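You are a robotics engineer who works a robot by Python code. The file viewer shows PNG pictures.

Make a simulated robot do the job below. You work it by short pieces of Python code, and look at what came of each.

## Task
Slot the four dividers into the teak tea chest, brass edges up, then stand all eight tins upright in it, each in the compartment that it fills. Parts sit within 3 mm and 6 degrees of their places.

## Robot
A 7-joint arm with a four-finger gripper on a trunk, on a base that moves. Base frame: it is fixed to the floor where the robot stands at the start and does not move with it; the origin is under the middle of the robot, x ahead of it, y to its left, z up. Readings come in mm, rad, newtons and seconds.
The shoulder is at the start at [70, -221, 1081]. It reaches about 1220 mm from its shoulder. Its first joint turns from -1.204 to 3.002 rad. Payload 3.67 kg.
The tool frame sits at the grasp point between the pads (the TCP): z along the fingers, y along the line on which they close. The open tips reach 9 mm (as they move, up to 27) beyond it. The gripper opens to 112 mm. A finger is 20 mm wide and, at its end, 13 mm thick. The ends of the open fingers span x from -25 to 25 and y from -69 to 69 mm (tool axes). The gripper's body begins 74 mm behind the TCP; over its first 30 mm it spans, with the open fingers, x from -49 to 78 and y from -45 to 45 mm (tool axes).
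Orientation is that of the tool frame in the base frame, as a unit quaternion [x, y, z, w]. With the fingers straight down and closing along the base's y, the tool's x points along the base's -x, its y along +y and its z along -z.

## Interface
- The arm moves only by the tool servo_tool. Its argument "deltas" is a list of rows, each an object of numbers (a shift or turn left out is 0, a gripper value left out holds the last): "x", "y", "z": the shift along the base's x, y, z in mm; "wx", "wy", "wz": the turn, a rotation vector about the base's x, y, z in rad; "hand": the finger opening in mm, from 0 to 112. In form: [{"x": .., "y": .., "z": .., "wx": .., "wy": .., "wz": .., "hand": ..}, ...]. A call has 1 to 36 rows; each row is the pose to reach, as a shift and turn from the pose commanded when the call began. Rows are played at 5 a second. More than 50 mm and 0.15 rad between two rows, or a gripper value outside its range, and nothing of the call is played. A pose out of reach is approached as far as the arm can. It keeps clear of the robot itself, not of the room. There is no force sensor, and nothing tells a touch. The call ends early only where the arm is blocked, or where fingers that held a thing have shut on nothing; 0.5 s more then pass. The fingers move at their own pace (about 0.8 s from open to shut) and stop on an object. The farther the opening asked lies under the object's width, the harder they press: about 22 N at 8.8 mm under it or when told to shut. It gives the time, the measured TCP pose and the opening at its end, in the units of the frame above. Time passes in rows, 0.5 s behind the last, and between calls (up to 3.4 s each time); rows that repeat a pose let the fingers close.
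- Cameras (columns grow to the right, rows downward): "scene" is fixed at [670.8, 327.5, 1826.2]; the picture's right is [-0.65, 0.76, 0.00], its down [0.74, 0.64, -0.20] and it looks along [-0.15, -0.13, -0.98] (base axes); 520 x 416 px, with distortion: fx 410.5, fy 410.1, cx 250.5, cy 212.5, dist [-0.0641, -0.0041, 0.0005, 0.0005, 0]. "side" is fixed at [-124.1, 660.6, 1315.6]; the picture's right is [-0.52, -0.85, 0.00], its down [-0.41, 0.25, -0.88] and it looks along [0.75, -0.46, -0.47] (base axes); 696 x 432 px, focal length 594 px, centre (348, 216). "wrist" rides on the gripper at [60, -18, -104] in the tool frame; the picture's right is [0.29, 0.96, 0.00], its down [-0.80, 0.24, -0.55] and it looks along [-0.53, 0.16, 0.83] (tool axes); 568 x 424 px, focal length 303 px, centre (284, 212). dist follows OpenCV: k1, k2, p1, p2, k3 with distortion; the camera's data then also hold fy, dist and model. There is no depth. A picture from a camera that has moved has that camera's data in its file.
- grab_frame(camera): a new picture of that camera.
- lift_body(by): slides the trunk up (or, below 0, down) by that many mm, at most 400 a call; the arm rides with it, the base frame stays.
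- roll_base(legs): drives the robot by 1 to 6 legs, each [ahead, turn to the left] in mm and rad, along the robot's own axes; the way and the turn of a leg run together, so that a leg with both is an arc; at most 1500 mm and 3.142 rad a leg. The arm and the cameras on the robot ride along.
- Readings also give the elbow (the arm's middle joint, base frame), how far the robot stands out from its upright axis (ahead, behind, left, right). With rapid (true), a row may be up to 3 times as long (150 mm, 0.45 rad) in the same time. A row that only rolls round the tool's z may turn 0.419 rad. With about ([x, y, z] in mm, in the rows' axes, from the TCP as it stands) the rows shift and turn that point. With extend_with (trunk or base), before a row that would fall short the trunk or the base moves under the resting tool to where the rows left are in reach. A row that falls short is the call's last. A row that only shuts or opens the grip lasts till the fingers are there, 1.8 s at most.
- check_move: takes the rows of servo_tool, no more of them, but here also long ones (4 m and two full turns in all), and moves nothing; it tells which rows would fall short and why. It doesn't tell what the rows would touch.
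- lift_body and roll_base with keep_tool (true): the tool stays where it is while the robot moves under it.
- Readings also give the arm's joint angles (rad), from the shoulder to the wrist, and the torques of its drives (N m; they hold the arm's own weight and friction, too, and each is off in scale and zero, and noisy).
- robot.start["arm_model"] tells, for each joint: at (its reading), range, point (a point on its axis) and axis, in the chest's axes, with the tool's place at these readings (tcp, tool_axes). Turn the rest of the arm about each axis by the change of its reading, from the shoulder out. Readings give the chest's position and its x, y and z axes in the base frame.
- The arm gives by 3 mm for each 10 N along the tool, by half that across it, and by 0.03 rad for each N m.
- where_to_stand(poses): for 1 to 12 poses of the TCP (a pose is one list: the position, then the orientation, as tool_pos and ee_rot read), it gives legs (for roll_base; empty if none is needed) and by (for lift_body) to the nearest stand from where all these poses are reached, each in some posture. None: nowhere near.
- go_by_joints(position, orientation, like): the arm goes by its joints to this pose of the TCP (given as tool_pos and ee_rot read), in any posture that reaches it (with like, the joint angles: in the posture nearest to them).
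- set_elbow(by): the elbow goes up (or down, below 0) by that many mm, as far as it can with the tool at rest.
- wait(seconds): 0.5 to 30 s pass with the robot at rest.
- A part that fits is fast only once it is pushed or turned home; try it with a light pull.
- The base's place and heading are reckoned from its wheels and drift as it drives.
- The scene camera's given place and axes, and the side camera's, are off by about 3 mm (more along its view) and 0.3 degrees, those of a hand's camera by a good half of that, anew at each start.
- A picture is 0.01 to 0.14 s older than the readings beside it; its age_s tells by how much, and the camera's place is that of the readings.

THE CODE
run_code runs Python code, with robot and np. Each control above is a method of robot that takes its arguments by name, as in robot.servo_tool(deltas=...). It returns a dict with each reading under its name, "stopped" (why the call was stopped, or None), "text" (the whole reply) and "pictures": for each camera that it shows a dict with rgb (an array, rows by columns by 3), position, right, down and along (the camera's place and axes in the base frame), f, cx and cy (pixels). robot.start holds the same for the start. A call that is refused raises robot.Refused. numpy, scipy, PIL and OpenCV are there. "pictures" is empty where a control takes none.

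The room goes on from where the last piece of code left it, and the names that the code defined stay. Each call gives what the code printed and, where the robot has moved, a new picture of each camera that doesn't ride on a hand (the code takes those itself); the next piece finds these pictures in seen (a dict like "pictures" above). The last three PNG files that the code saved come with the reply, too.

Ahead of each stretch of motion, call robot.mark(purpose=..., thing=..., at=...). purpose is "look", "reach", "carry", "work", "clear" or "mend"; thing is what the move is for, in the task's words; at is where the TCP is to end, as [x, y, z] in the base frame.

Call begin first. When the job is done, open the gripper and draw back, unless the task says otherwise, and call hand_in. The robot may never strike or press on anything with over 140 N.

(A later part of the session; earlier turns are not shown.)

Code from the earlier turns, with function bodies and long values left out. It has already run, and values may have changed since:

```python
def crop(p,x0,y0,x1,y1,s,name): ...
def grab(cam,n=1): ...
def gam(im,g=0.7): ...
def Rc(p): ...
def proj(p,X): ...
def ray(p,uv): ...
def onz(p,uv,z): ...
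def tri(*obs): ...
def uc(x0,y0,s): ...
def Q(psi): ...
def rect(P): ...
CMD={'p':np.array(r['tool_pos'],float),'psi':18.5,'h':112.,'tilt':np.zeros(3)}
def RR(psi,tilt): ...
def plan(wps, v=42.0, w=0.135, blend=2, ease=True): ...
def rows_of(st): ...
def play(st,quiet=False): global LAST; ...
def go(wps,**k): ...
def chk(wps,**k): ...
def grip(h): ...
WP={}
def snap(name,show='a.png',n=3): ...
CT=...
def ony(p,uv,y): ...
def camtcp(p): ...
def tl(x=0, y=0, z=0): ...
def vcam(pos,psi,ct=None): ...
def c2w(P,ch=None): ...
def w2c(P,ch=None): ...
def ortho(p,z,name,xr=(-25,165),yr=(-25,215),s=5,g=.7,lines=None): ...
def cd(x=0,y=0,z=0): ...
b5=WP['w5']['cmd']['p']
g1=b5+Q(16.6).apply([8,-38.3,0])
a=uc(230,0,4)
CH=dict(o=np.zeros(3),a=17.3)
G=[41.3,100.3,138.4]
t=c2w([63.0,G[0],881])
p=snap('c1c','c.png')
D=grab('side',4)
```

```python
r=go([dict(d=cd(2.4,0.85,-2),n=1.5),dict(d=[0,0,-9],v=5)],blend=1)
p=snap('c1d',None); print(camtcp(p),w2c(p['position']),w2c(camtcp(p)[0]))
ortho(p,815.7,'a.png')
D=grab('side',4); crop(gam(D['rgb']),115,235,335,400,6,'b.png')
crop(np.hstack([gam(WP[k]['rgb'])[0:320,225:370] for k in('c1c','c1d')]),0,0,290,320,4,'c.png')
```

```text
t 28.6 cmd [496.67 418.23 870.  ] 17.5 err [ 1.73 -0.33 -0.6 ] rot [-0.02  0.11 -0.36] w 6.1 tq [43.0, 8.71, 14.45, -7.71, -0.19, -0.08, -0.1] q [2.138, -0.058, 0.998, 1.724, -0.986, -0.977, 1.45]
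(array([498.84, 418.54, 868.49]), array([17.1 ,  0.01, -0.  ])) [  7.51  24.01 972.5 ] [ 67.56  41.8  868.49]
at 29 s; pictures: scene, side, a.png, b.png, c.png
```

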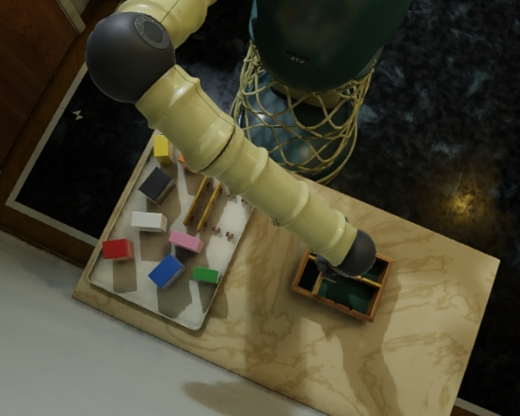

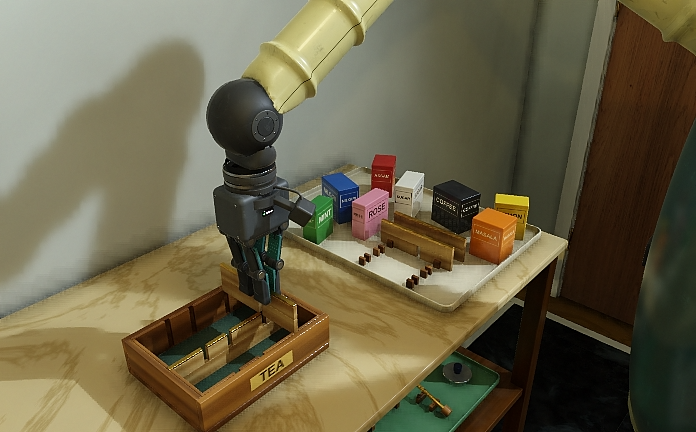

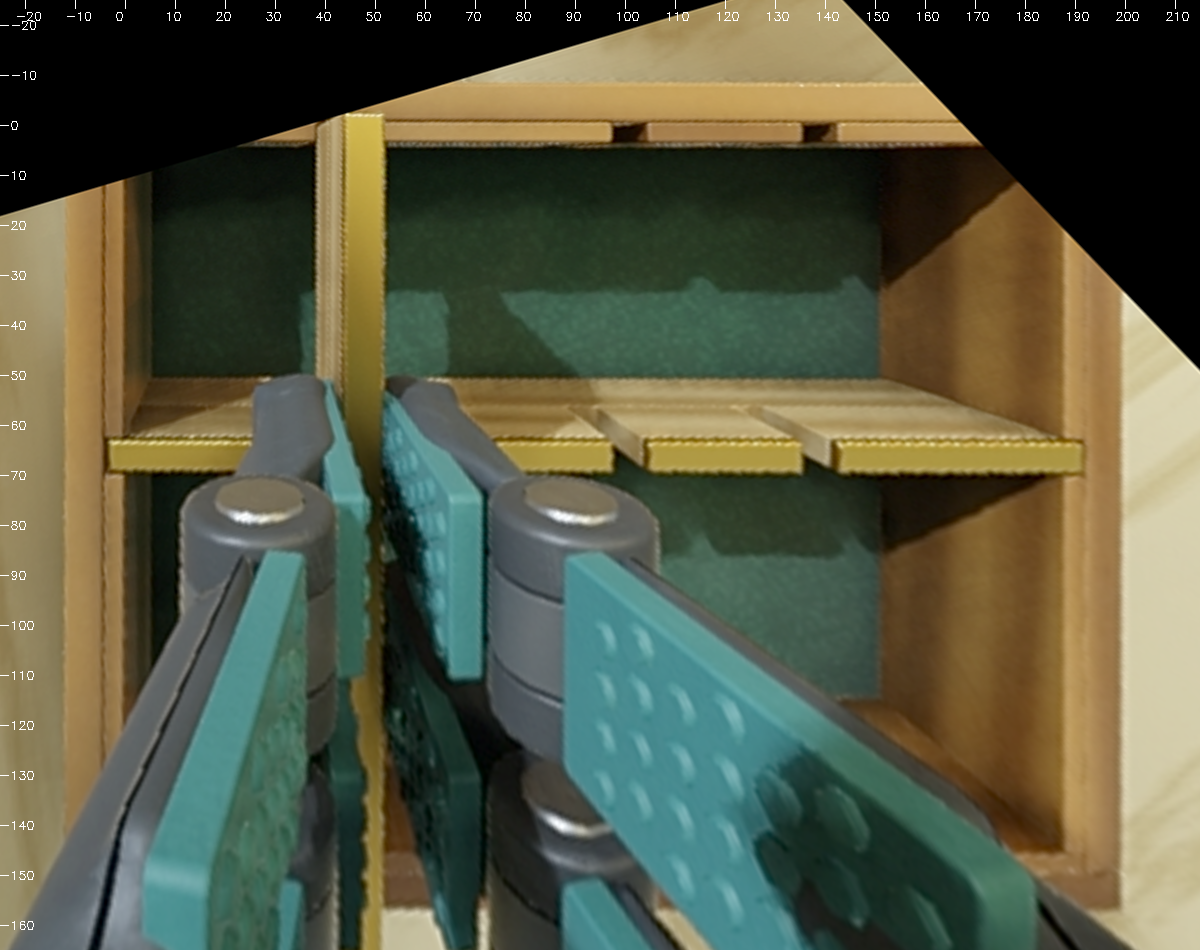

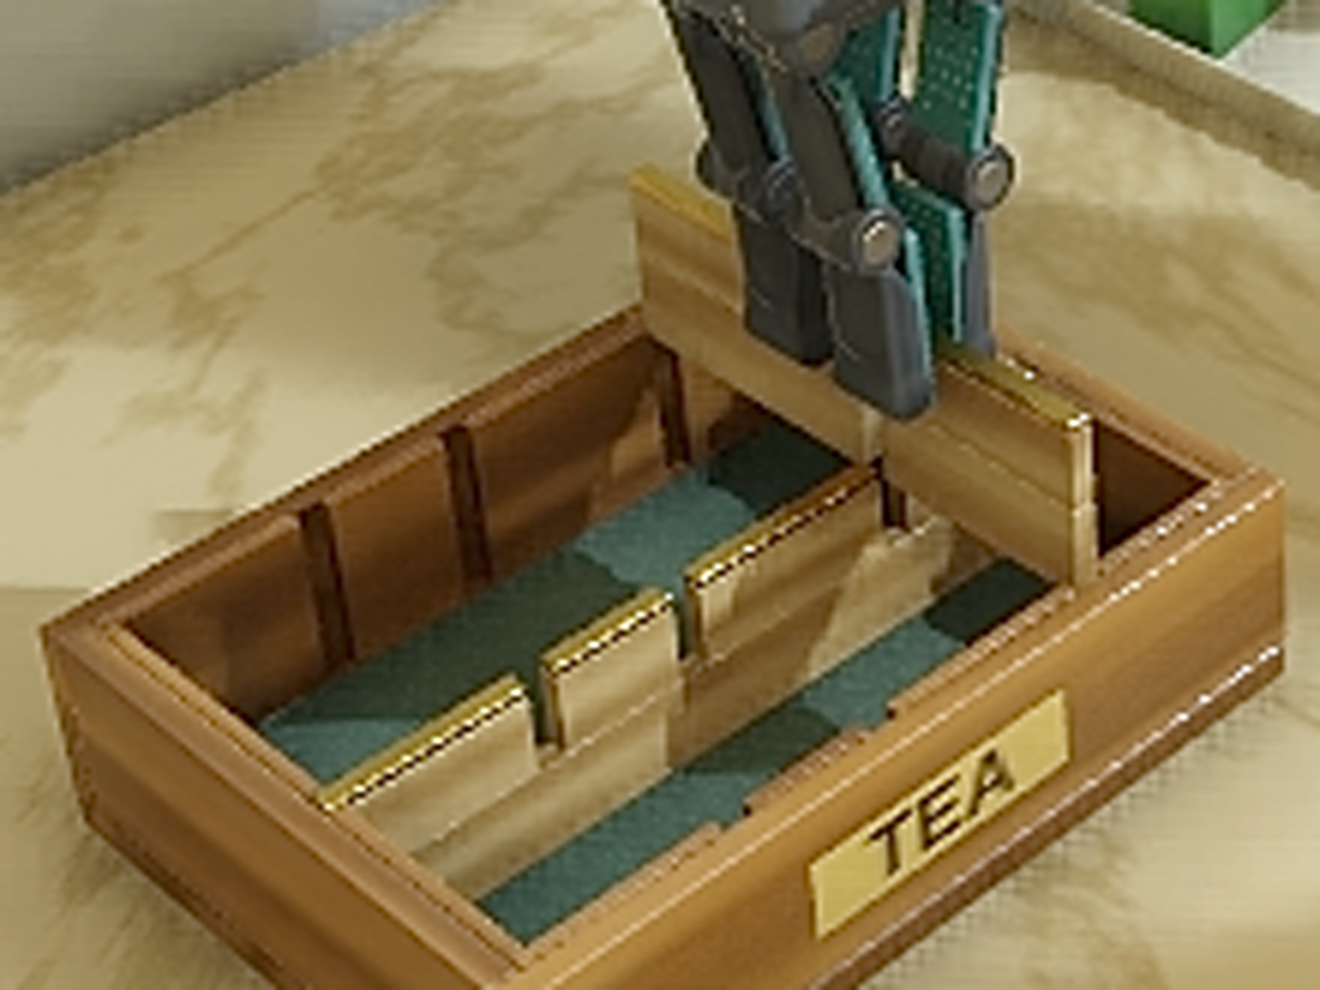

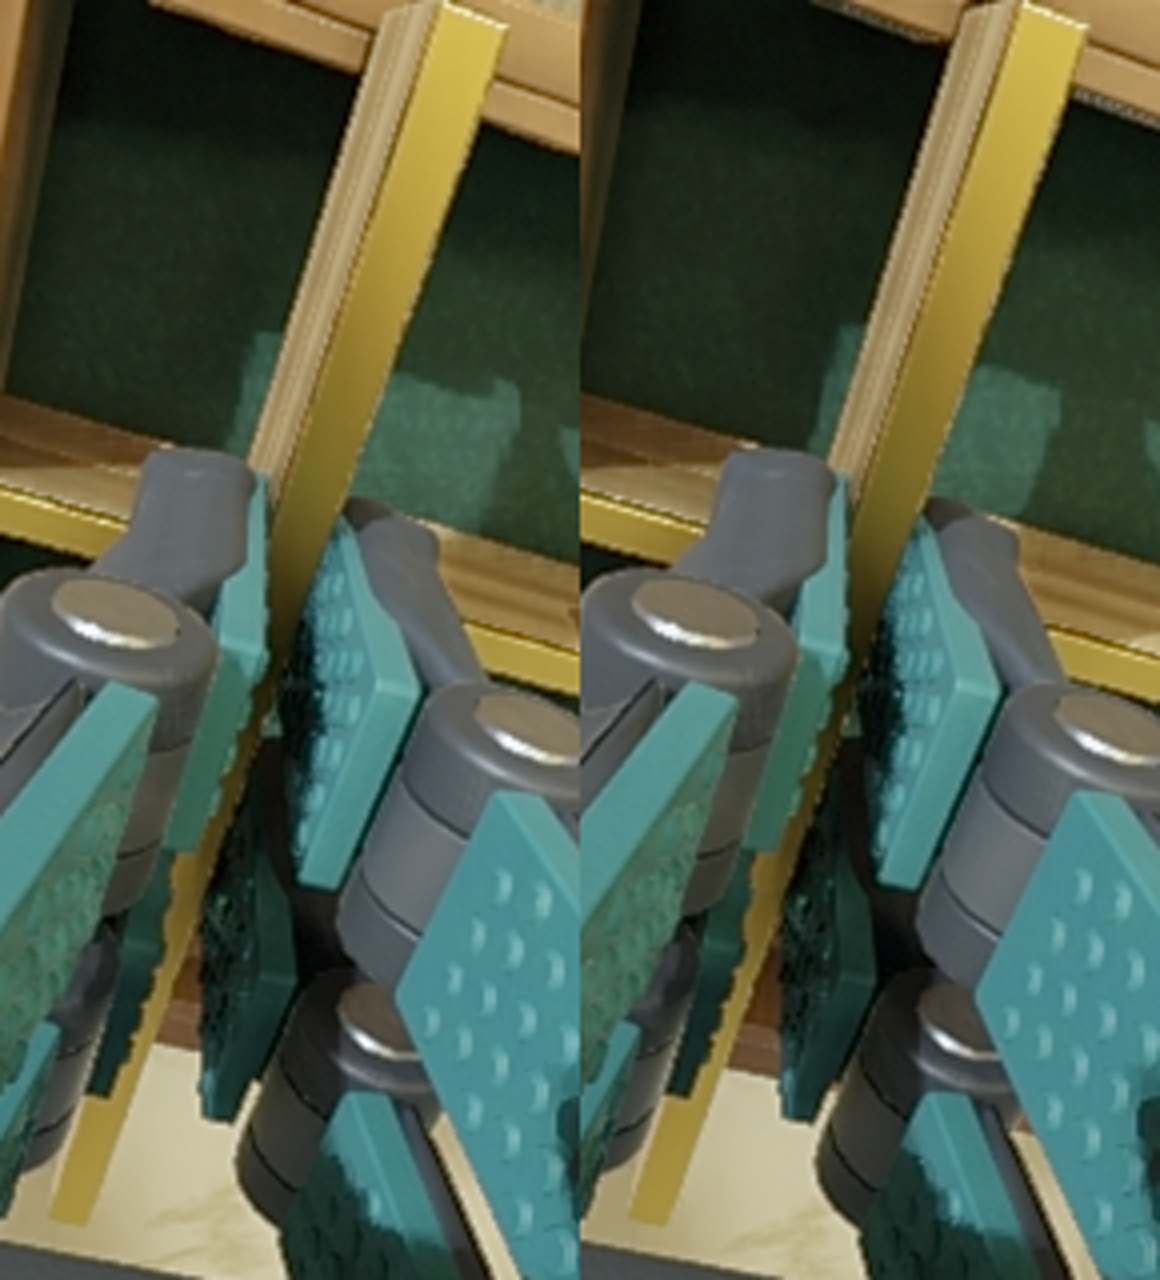

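```python
robot.mark(purpose='work',thing='first cross divider',at=[496,418,825])
r=go([dict(d=cd(-0.7,0,-14),v=14),dict(z=831,v=11),dict(z=825,v=5)],blend=1)
p=snap('c1e','c.png'); print(camtcp(p),w2c(p['position']),w2c(camtcp(p)[0]))
D=grab('side',4); crop(gam(D['rgb']),115,235,335,400,6,'b.png')
SEAT1=CMD['p'].copy(); print(w2c(SEAT1))
```

```text
t 30.0 cmd [496.   418.03 825.  ] 17.5 err [2.2  1.87 1.3 ] rot [ 0.1   0.13 -0.36] w 6.1 tq [38.44, 6.21, 11.17, -5.26, -0.09, -0.11, -0.11] q [2.096, -0.084, 0.958, 1.723, -1.023, -0.925, 1.47]
(array([499.07, 418.94, 825.22]), array([17.19,  0.13,  0.07])) [  8.05  24.05 929.3 ] [ 67.9   42.12 825.22]
[ 64.7   42.15 825.  ]
at 30 s; pictures: scene, side, c.png, b.png
```

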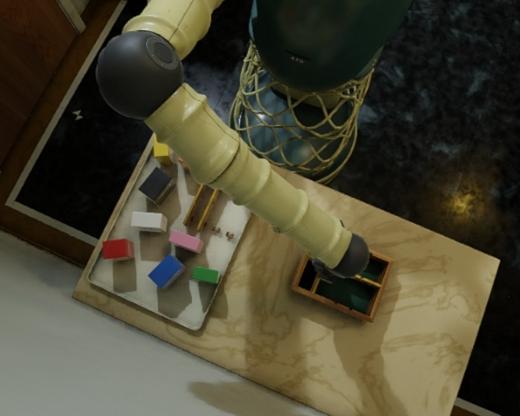

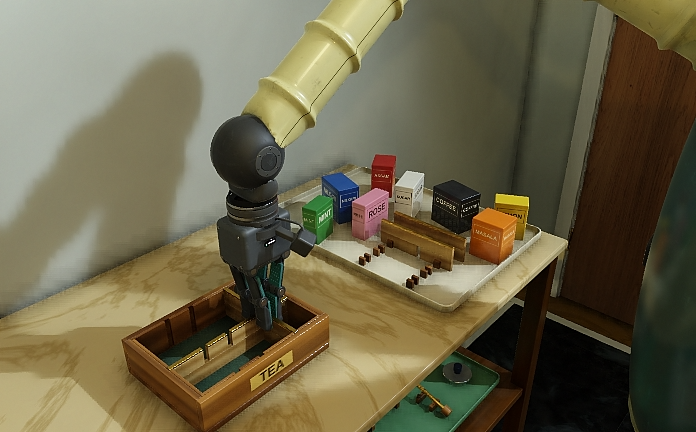

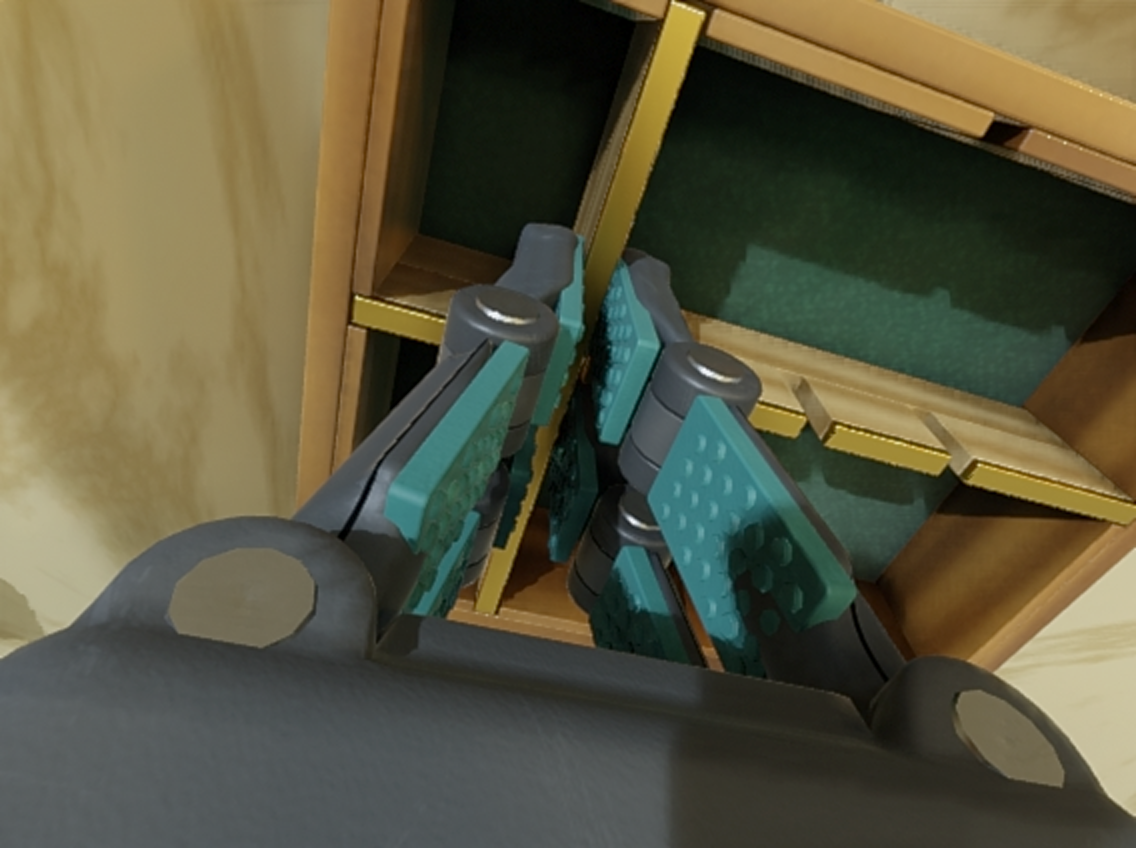

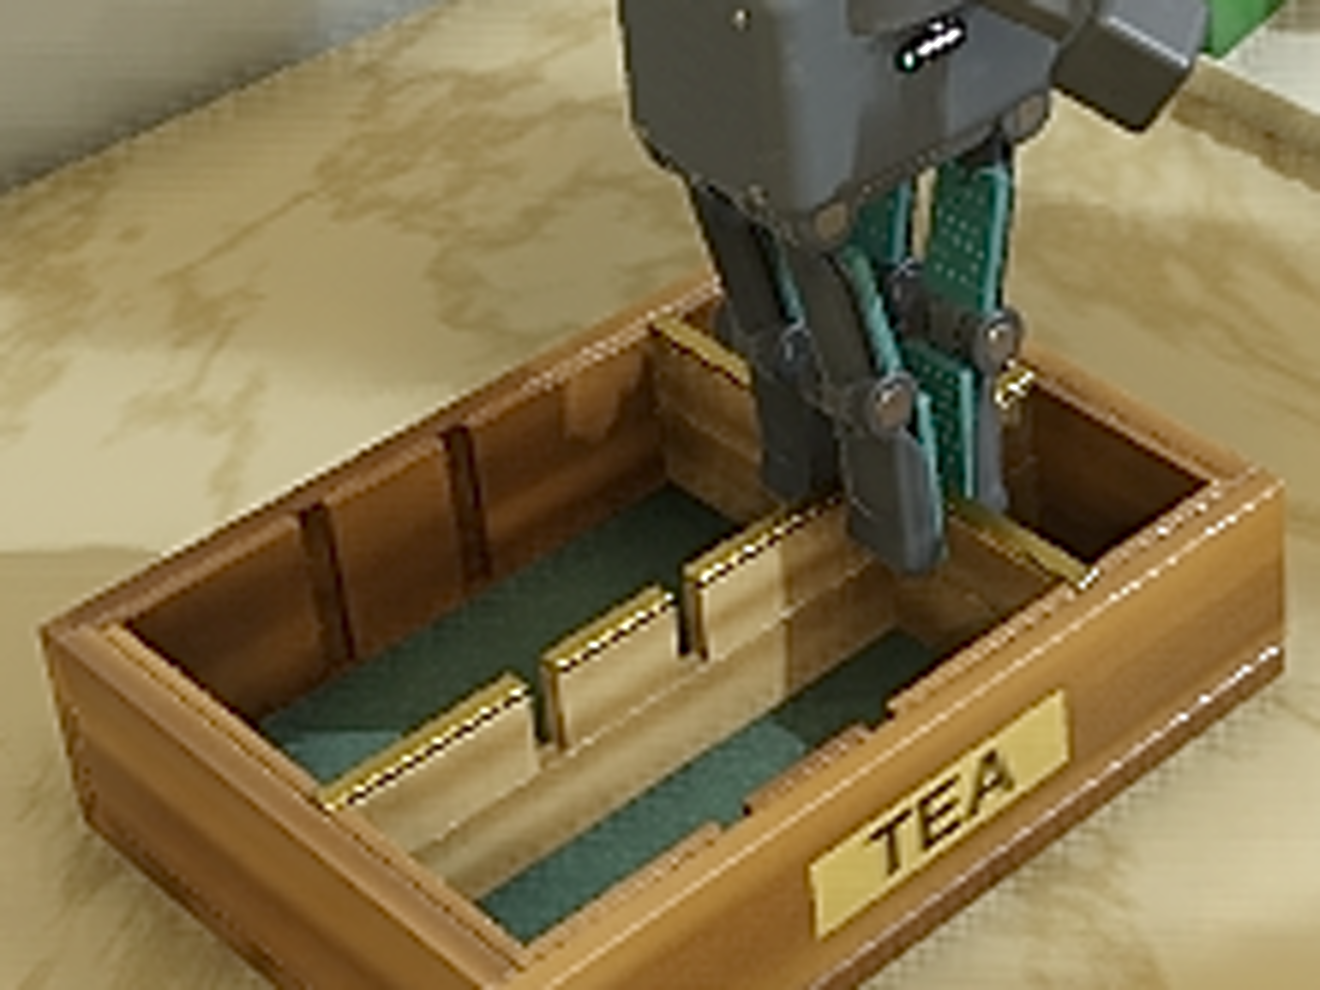

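```python
robot.mark(purpose='clear',thing='first cross divider',at=[496,418,870])
r=grip(22)
gc1=WP['c1b']['cmd']['p']
g2=gc1+Q(17.0).apply([0.5,-38,0]); g2[2]=846
robot.mark(purpose='reach',thing='second cross divider',at=[g2[0],g2[1],822])
r=go([dict(z=880,v=30),dict(p=[g2[0],g2[1],880],psi=17.3),dict(p=g2,v=25)],blend=1.6)
p=snap('c2a'); print(camtcp(p))
crop(gam(p['rgb']),230,0,400,290,4,'c.png')
```

```text
t 30.7 cmd [496.   418.03 825.  ] 17.5 err [ 1.4   0.97 -1.6 ] rot [ 0.08  0.24 -0.36] w 22.0 tq [43.83, 8.8, 14.49, -6.7, -0.17, -0.02, -0.06] q [2.094, -0.086, 0.955, 1.723, -1.025, -0.922, 1.471]
t 34.5 cmd [558.03  98.72 846.  ] 17.3 err [ 2.57  3.48 -2.  ] rot [ 0.08  0.24 -0.16] w 22.0 tq [37.76, -6.61, 13.19, -4.17, -0.18, -0.09, -0.1] q [2.285, 0.466, 0.71, 2.215, -1.244, -0.855, 1.365]
(array([560.14, 100.71, 843.75]), array([17.27,  0.17,  0.  ]))
at 35 s; pictures: scene, side, a.png, c.png
```

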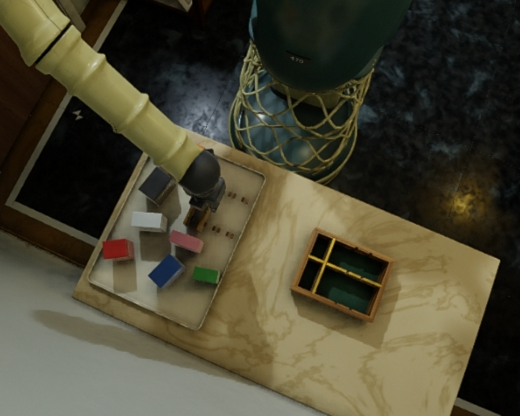

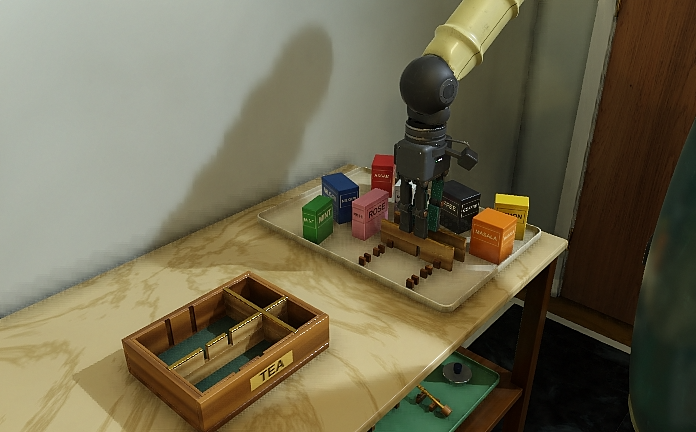

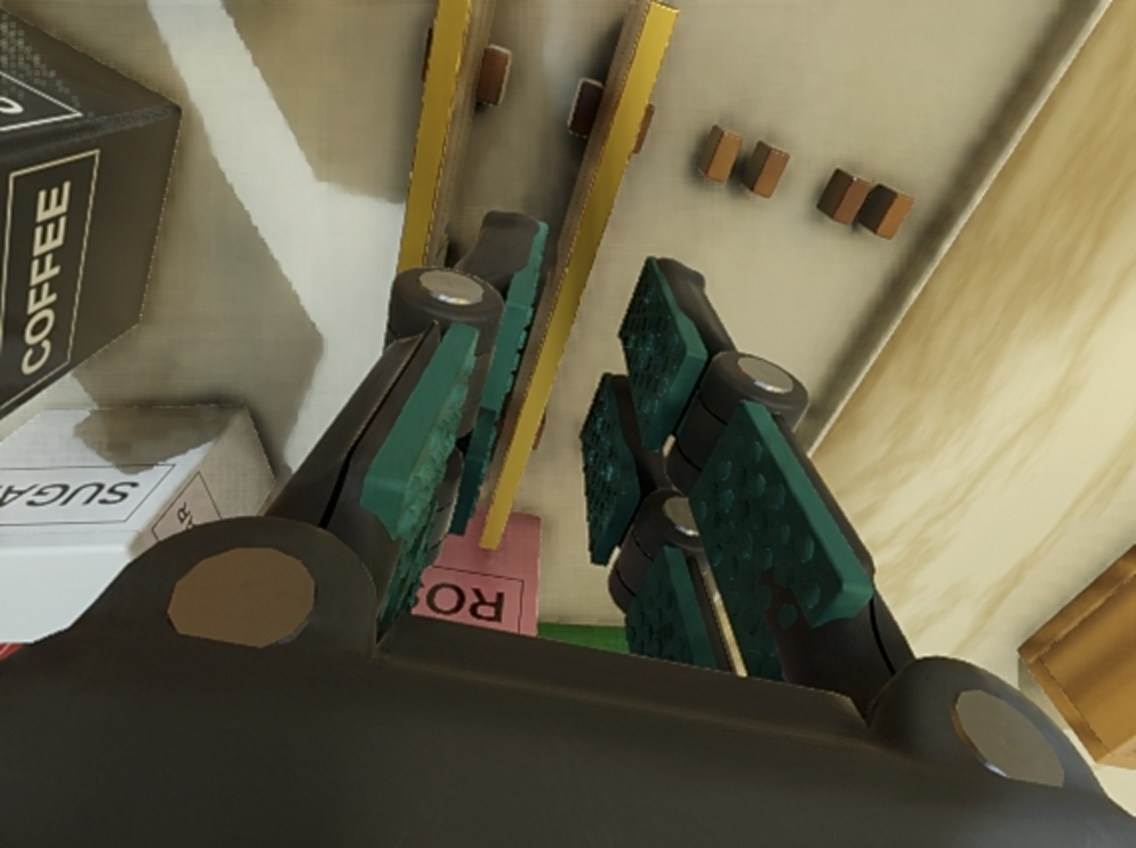

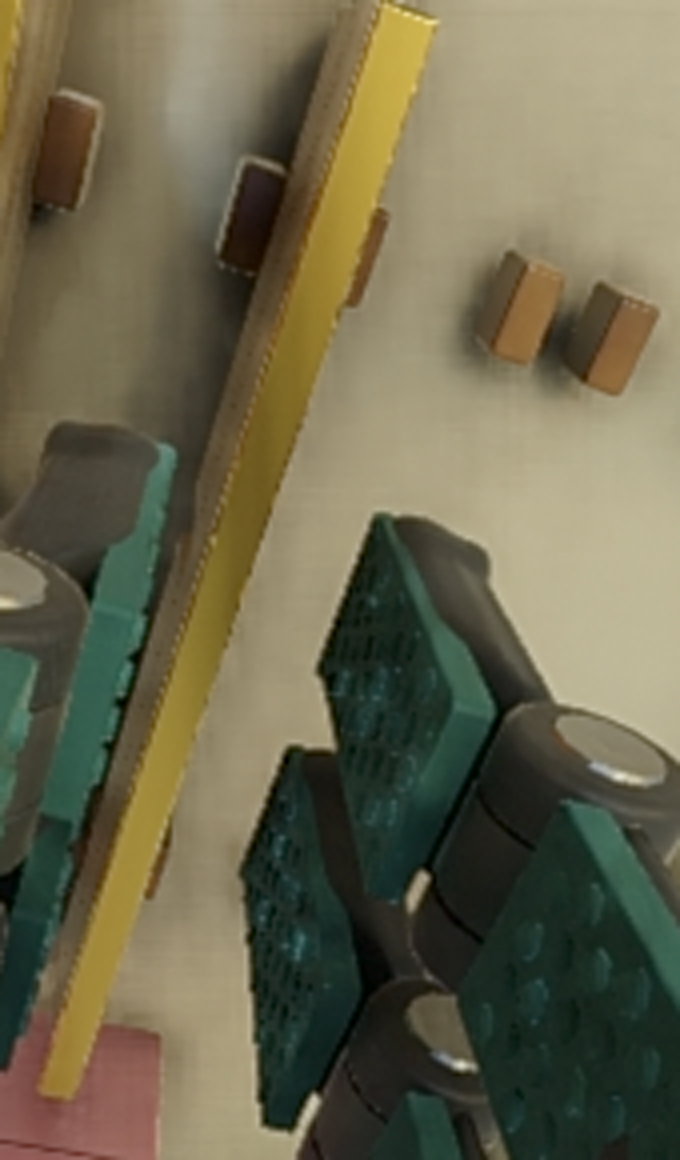

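```python
a=uc(230,0,4)
E=np.array([onz(CT,a(*q),34.5) for q in [(379,0),(439,20),(39,1095),(73,1099)]]); print(E)
print('c1 in grip',[onz(CT,uc(225,0,4)(*q),10.5) for q in [(441,0),(510,22),(50,1219),(87,1226)]])
n=E[:2].mean(0); f=E[2:].mean(0)
dy=(n[1]*82+f[1]*66)/148+0.2; dx=n[0]-66+0.8; dpsi=np.degrees((f[1]-n[1])/148); print(dx,dy,dpsi)
r=go([dict(d=tl(dx,dy,24),psi=CMD['psi']+dpsi,v=22)],blend=1.2)
r=grip(0)
p=snap('c2b',None)
t=c2w([64.3,G[1]+0.85,881])
robot.mark(purpose='carry',thing='second cross divider',at=[t[0],t[1],826])
r=go([dict(z=900,v=35),dict(p=t+[0,0,22],psi=17.5),dict(p=t,v=16)])
p=snap('c2c',None); print(camtcp(p),w2c(p['position']),w2c(camtcp(p)[0]))
ortho(p,815.7,'a.png')
D=grab('side',4); crop(gam(D['rgb']),115,235,335,400,6,'b.png')
crop(np.hstack([gam(WP[k]['rgb'])[0:320,225:370] for k in('c1c','c2c')]),0,0,290,320,4,'c.png')
```

```text
[[ 67.5   -4.3   34.5 ]
 [ 67.68   1.68  34.5 ]
 [-81.4   -4.77  34.5 ]
 [-80.71   0.59  34.5 ]]
c1 in grip [array([67.13, -3.56, 10.5 ]), array([67.38,  2.13, 10.5 ]), array([-81.34,  -3.12,  10.5 ]), array([-81.3 ,   2.26,  10.5 ])]
2.3886019850197213 -1.4557288950202611 -0.30263378553998627
t 35.4 cmd [556.18  96.62 822.  ] 17.0 err [-0.18  2.78 -1.2 ] rot [-0.05  0.34 -0.09] w 22.0 tq [38.25, -5.04, 13.24, -3.18, -0.16, -0.23, -0.08] q [2.258, 0.452, 0.689, 2.222, -1.292, -0.822, 1.407]
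t 36.2 cmd [556.18  96.62 822.  ] 17.0 err [ 0.02  2.58 -1.3 ] rot [-0.05  0.34 -0.09] w 6.1 tq [38.91, -6.02, 13.42, -3.17, -0.17, -0.09, -0.09] q [2.258, 0.452, 0.688, 2.222, -1.292, -0.822, 1.407]
t 40.2 cmd [478.08 474.24 881.  ] 17.5 err [ 2.32  0.36 -2.3 ] rot [-0.1  -0.13 -0.14] w 6.1 tq [43.53, 12.08, 14.37, -7.93, -0.19, -0.07, -0.06] q [2.131, -0.152, 1.031, 1.613, -0.941, -1.019, 1.443]
(array([479.77, 473.45, 878.41]), array([17.25, -0.17, -0.07])) [  5.41  82.16 982.3 ] [ 65.68  99.89 878.41]
at 40 s; pictures: scene, side, a.png, b.png, c.png
```

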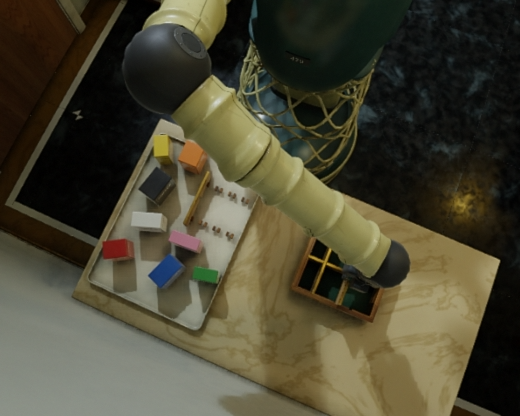

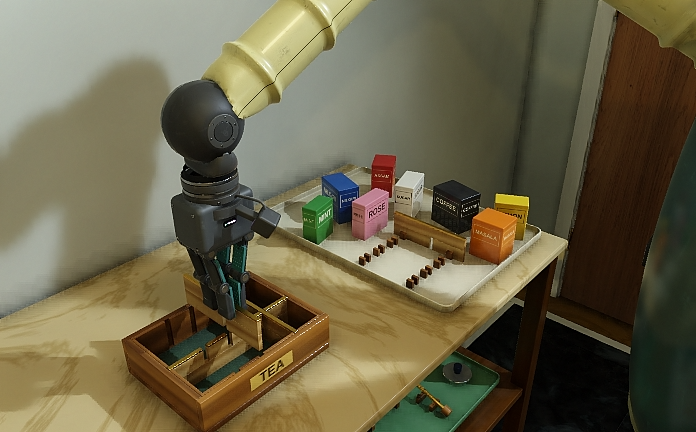

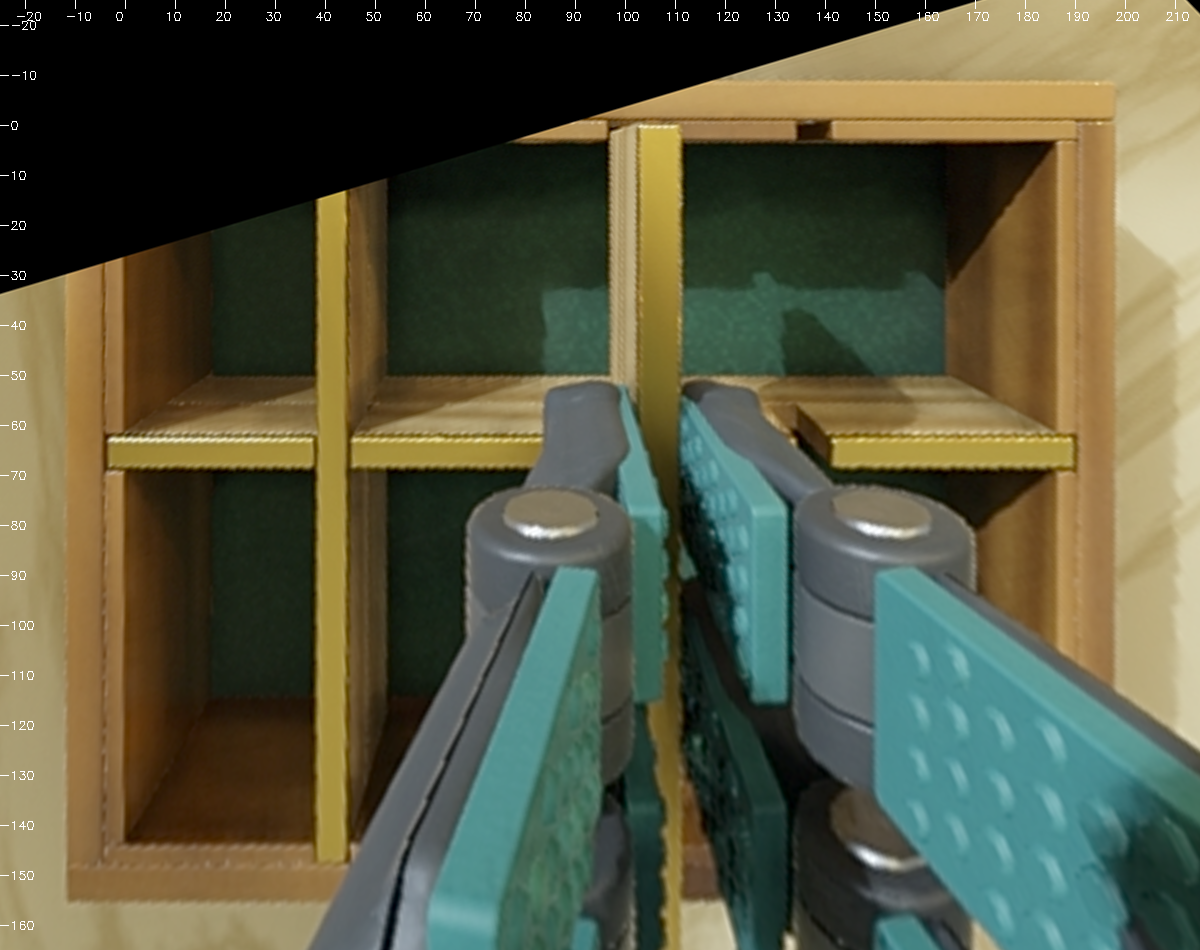

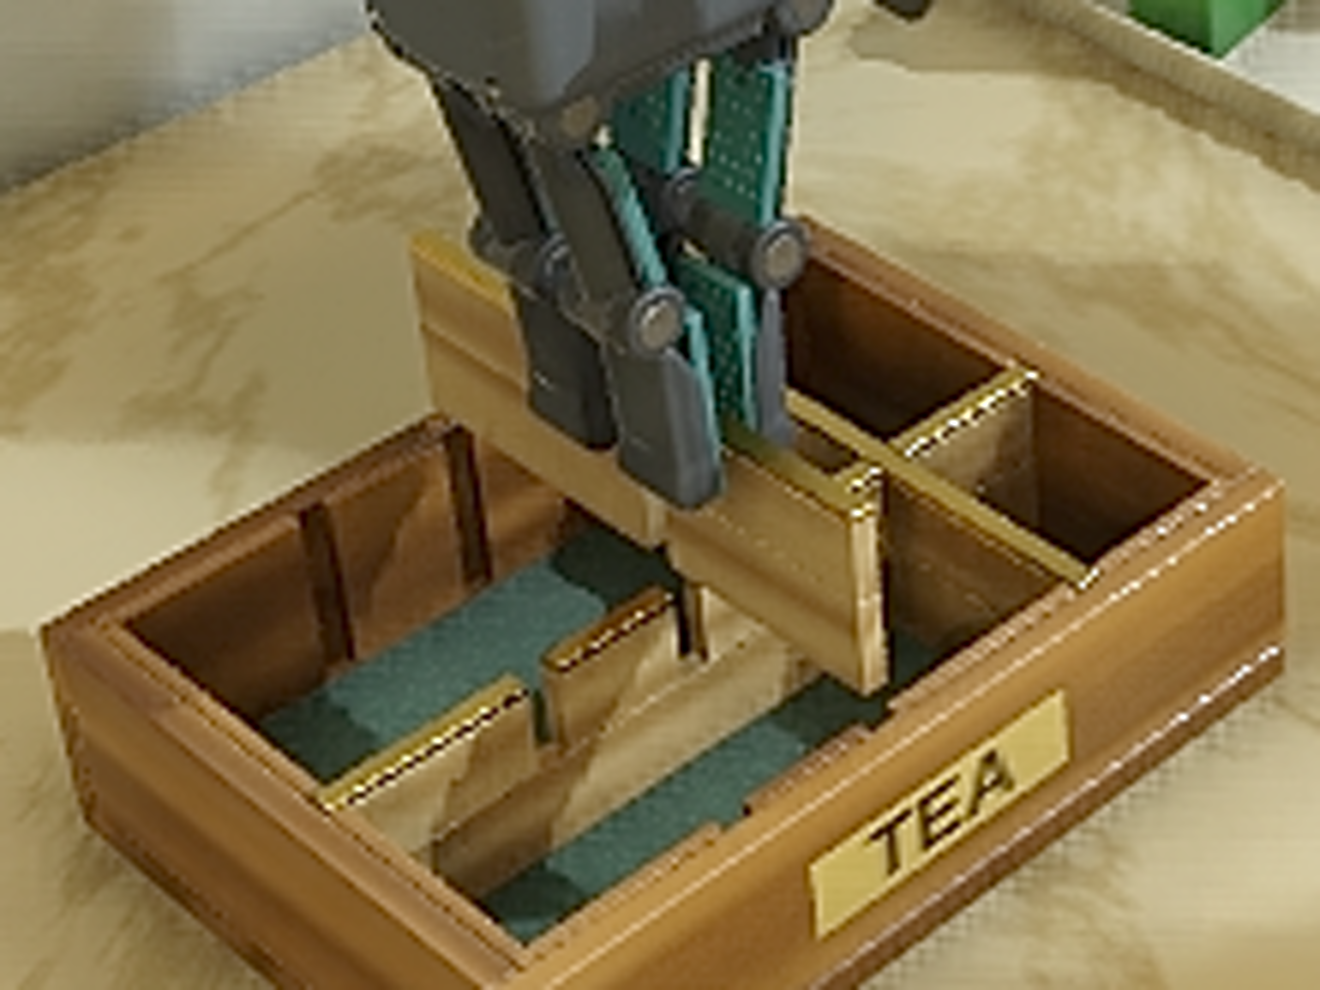

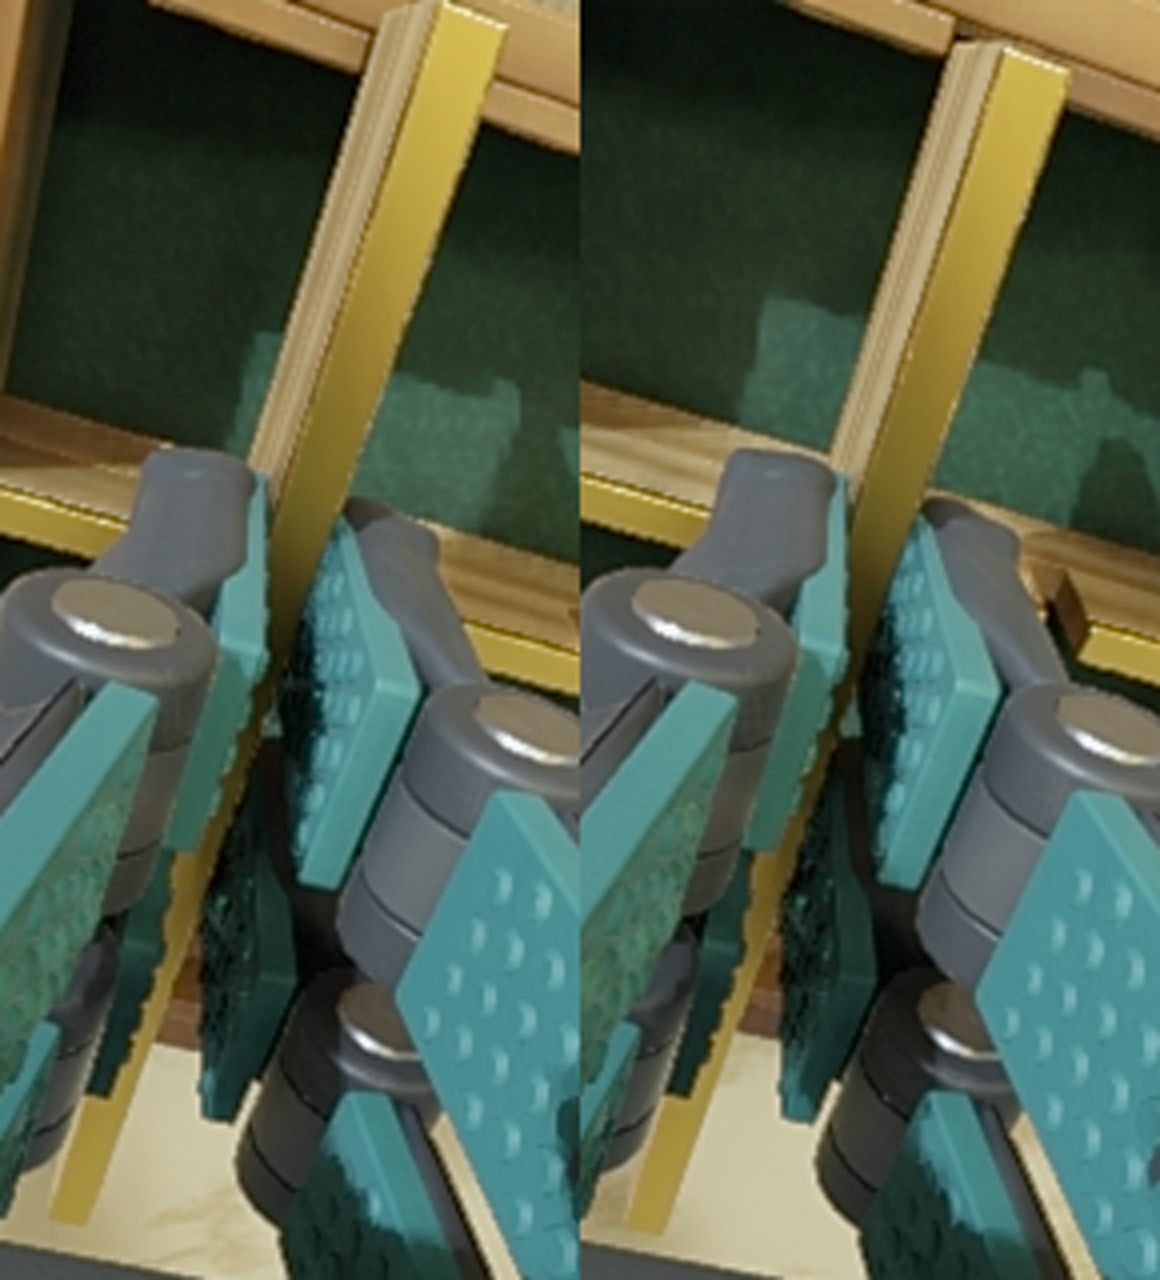

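```python
r=go([dict(d=cd(-1.9,0.4,-2),n=1.5),dict(d=[0,0,-10],v=5)],blend=1)
p=snap('c2d',None); print(camtcp(p),w2c(p['position']),w2c(camtcp(p)[0]))
ortho(p,815.7,'a.png')
D=grab('side',4); crop(gam(D['rgb']),115,235,335,400,6,'b.png')
```

```text
t 41.5 cmd [476.14 474.05 869.  ] 17.5 err [ 1.06  1.55 -1.2 ] rot [-0.11 -0.02 -0.25] w 6.1 tq [42.73, 12.37, 14.94, -8.12, -0.16, -0.12, -0.16] q [2.122, -0.162, 1.018, 1.613, -0.946, -1.0, 1.449]
(array([477.37, 473.13, 865.98]), array([17.17, -0.09,  0.01])) [  3.1   82.47 969.9 ] [ 63.29 100.3  865.98]
at 42 s; pictures: scene, side, a.png, b.png
```

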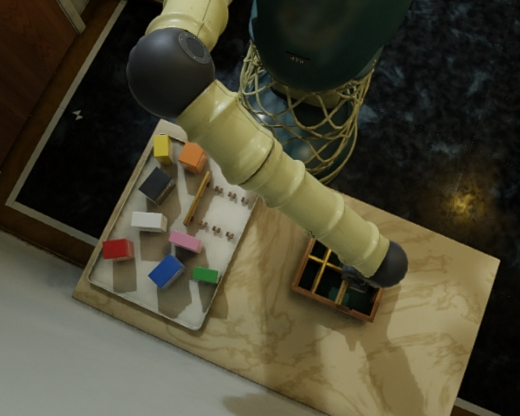

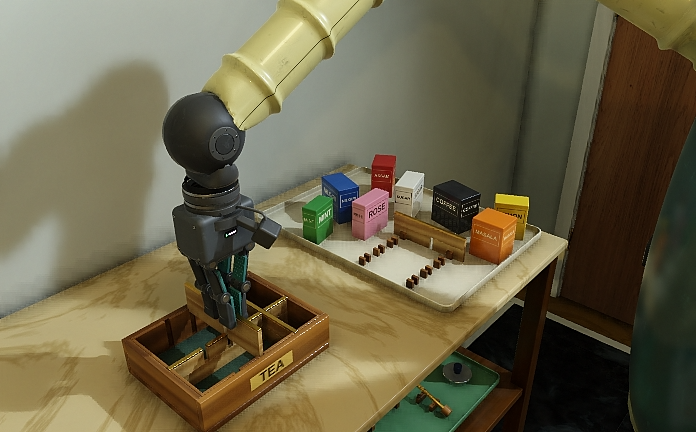

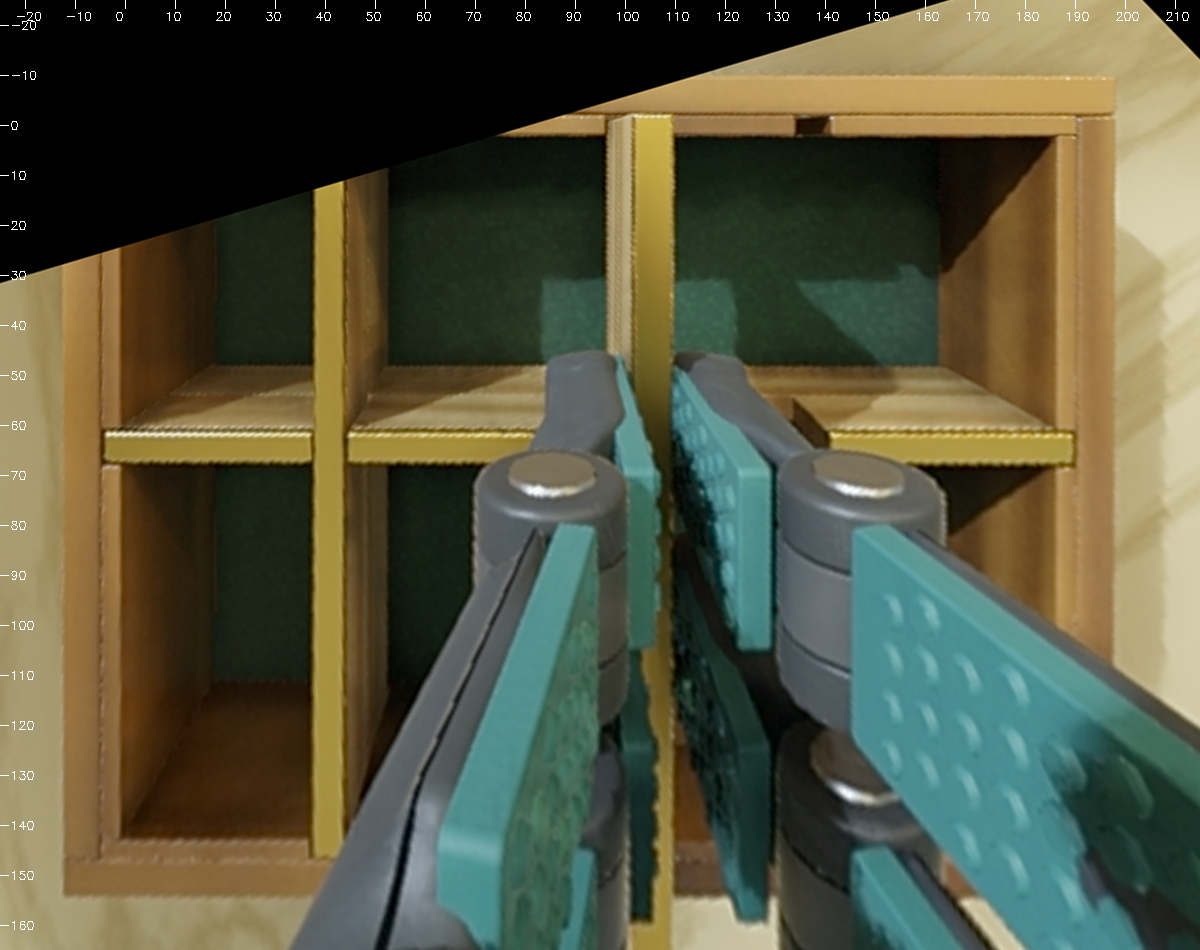

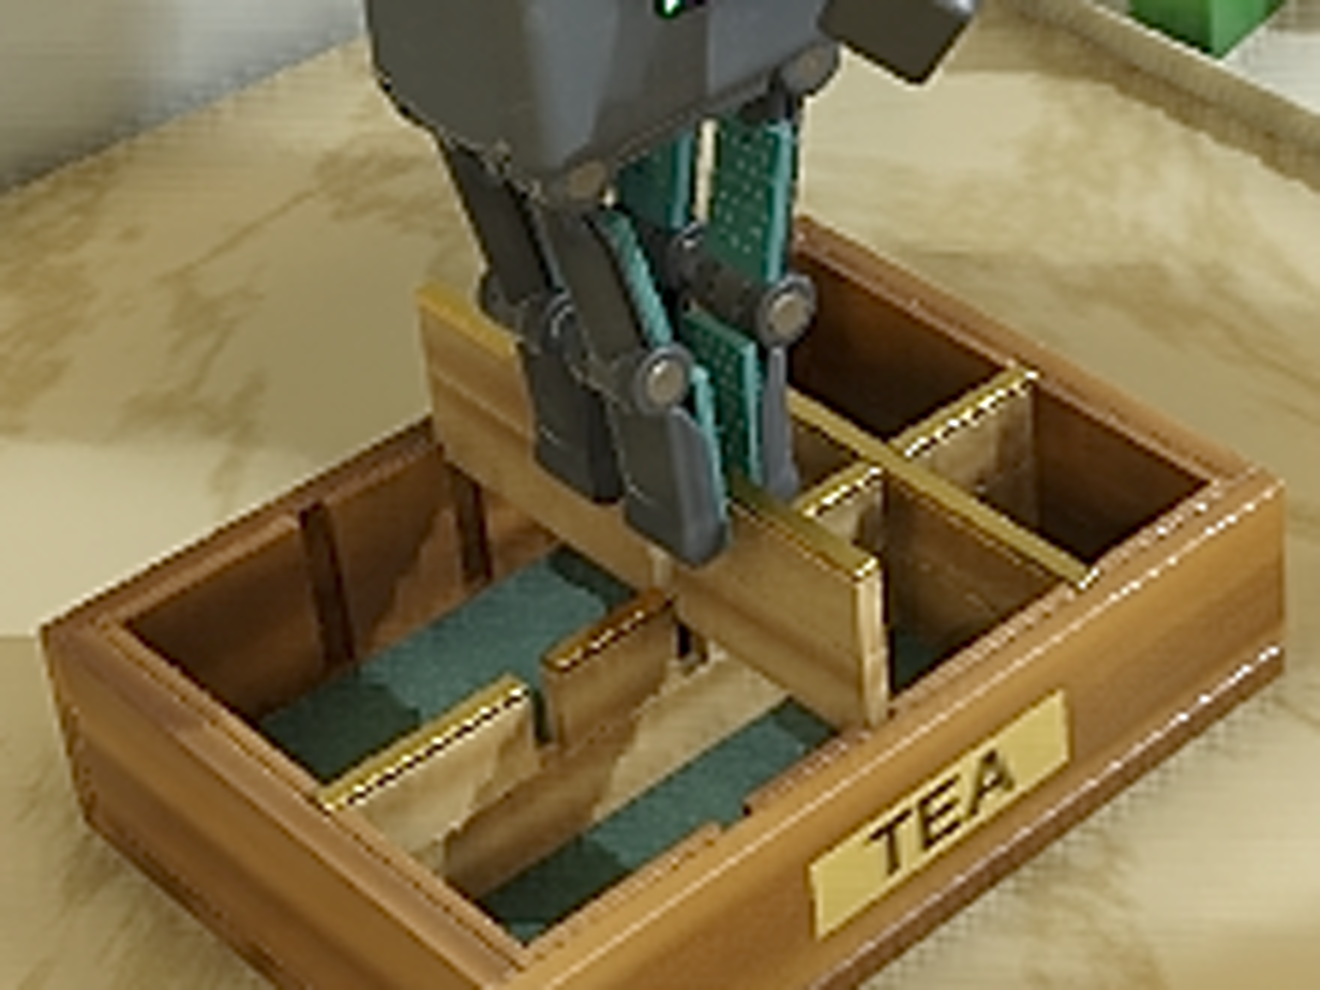

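```python
robot.mark(purpose='work',thing='second cross divider',at=[476,474,825])
r=go([dict(z=855,v=14),dict(z=831,v=11),dict(z=825,v=5)],blend=1)
p=snap('c2e','c.png'); print(camtcp(p),w2c(p['position']),w2c(camtcp(p)[0]))
D=grab('side',4); crop(gam(D['rgb']),115,235,335,400,6,'b.png')
SEAT2=CMD['p'].copy(); print(w2c(SEAT2))
```

```text
t 43.1 cmd [476.14 474.05 825.  ] 17.5 err [1.46 1.55 1.9 ] rot [-0.11 -0.02 -0.25] w 6.1 tq [39.58, 9.66, 11.25, -6.35, -0.56, 0.02, -0.03] q [2.079, -0.185, 0.983, 1.607, -0.976, -0.96, 1.463]
(array([478.08, 474.06, 826.9 ]), array([17.21,  0.  , -0.16])) [  4.31  83.34 931.  ] [ 64.25 100.98 826.9 ]
[ 62.4  101.55 825.  ]
at 43 s; pictures: scene, side, c.png, b.png
```

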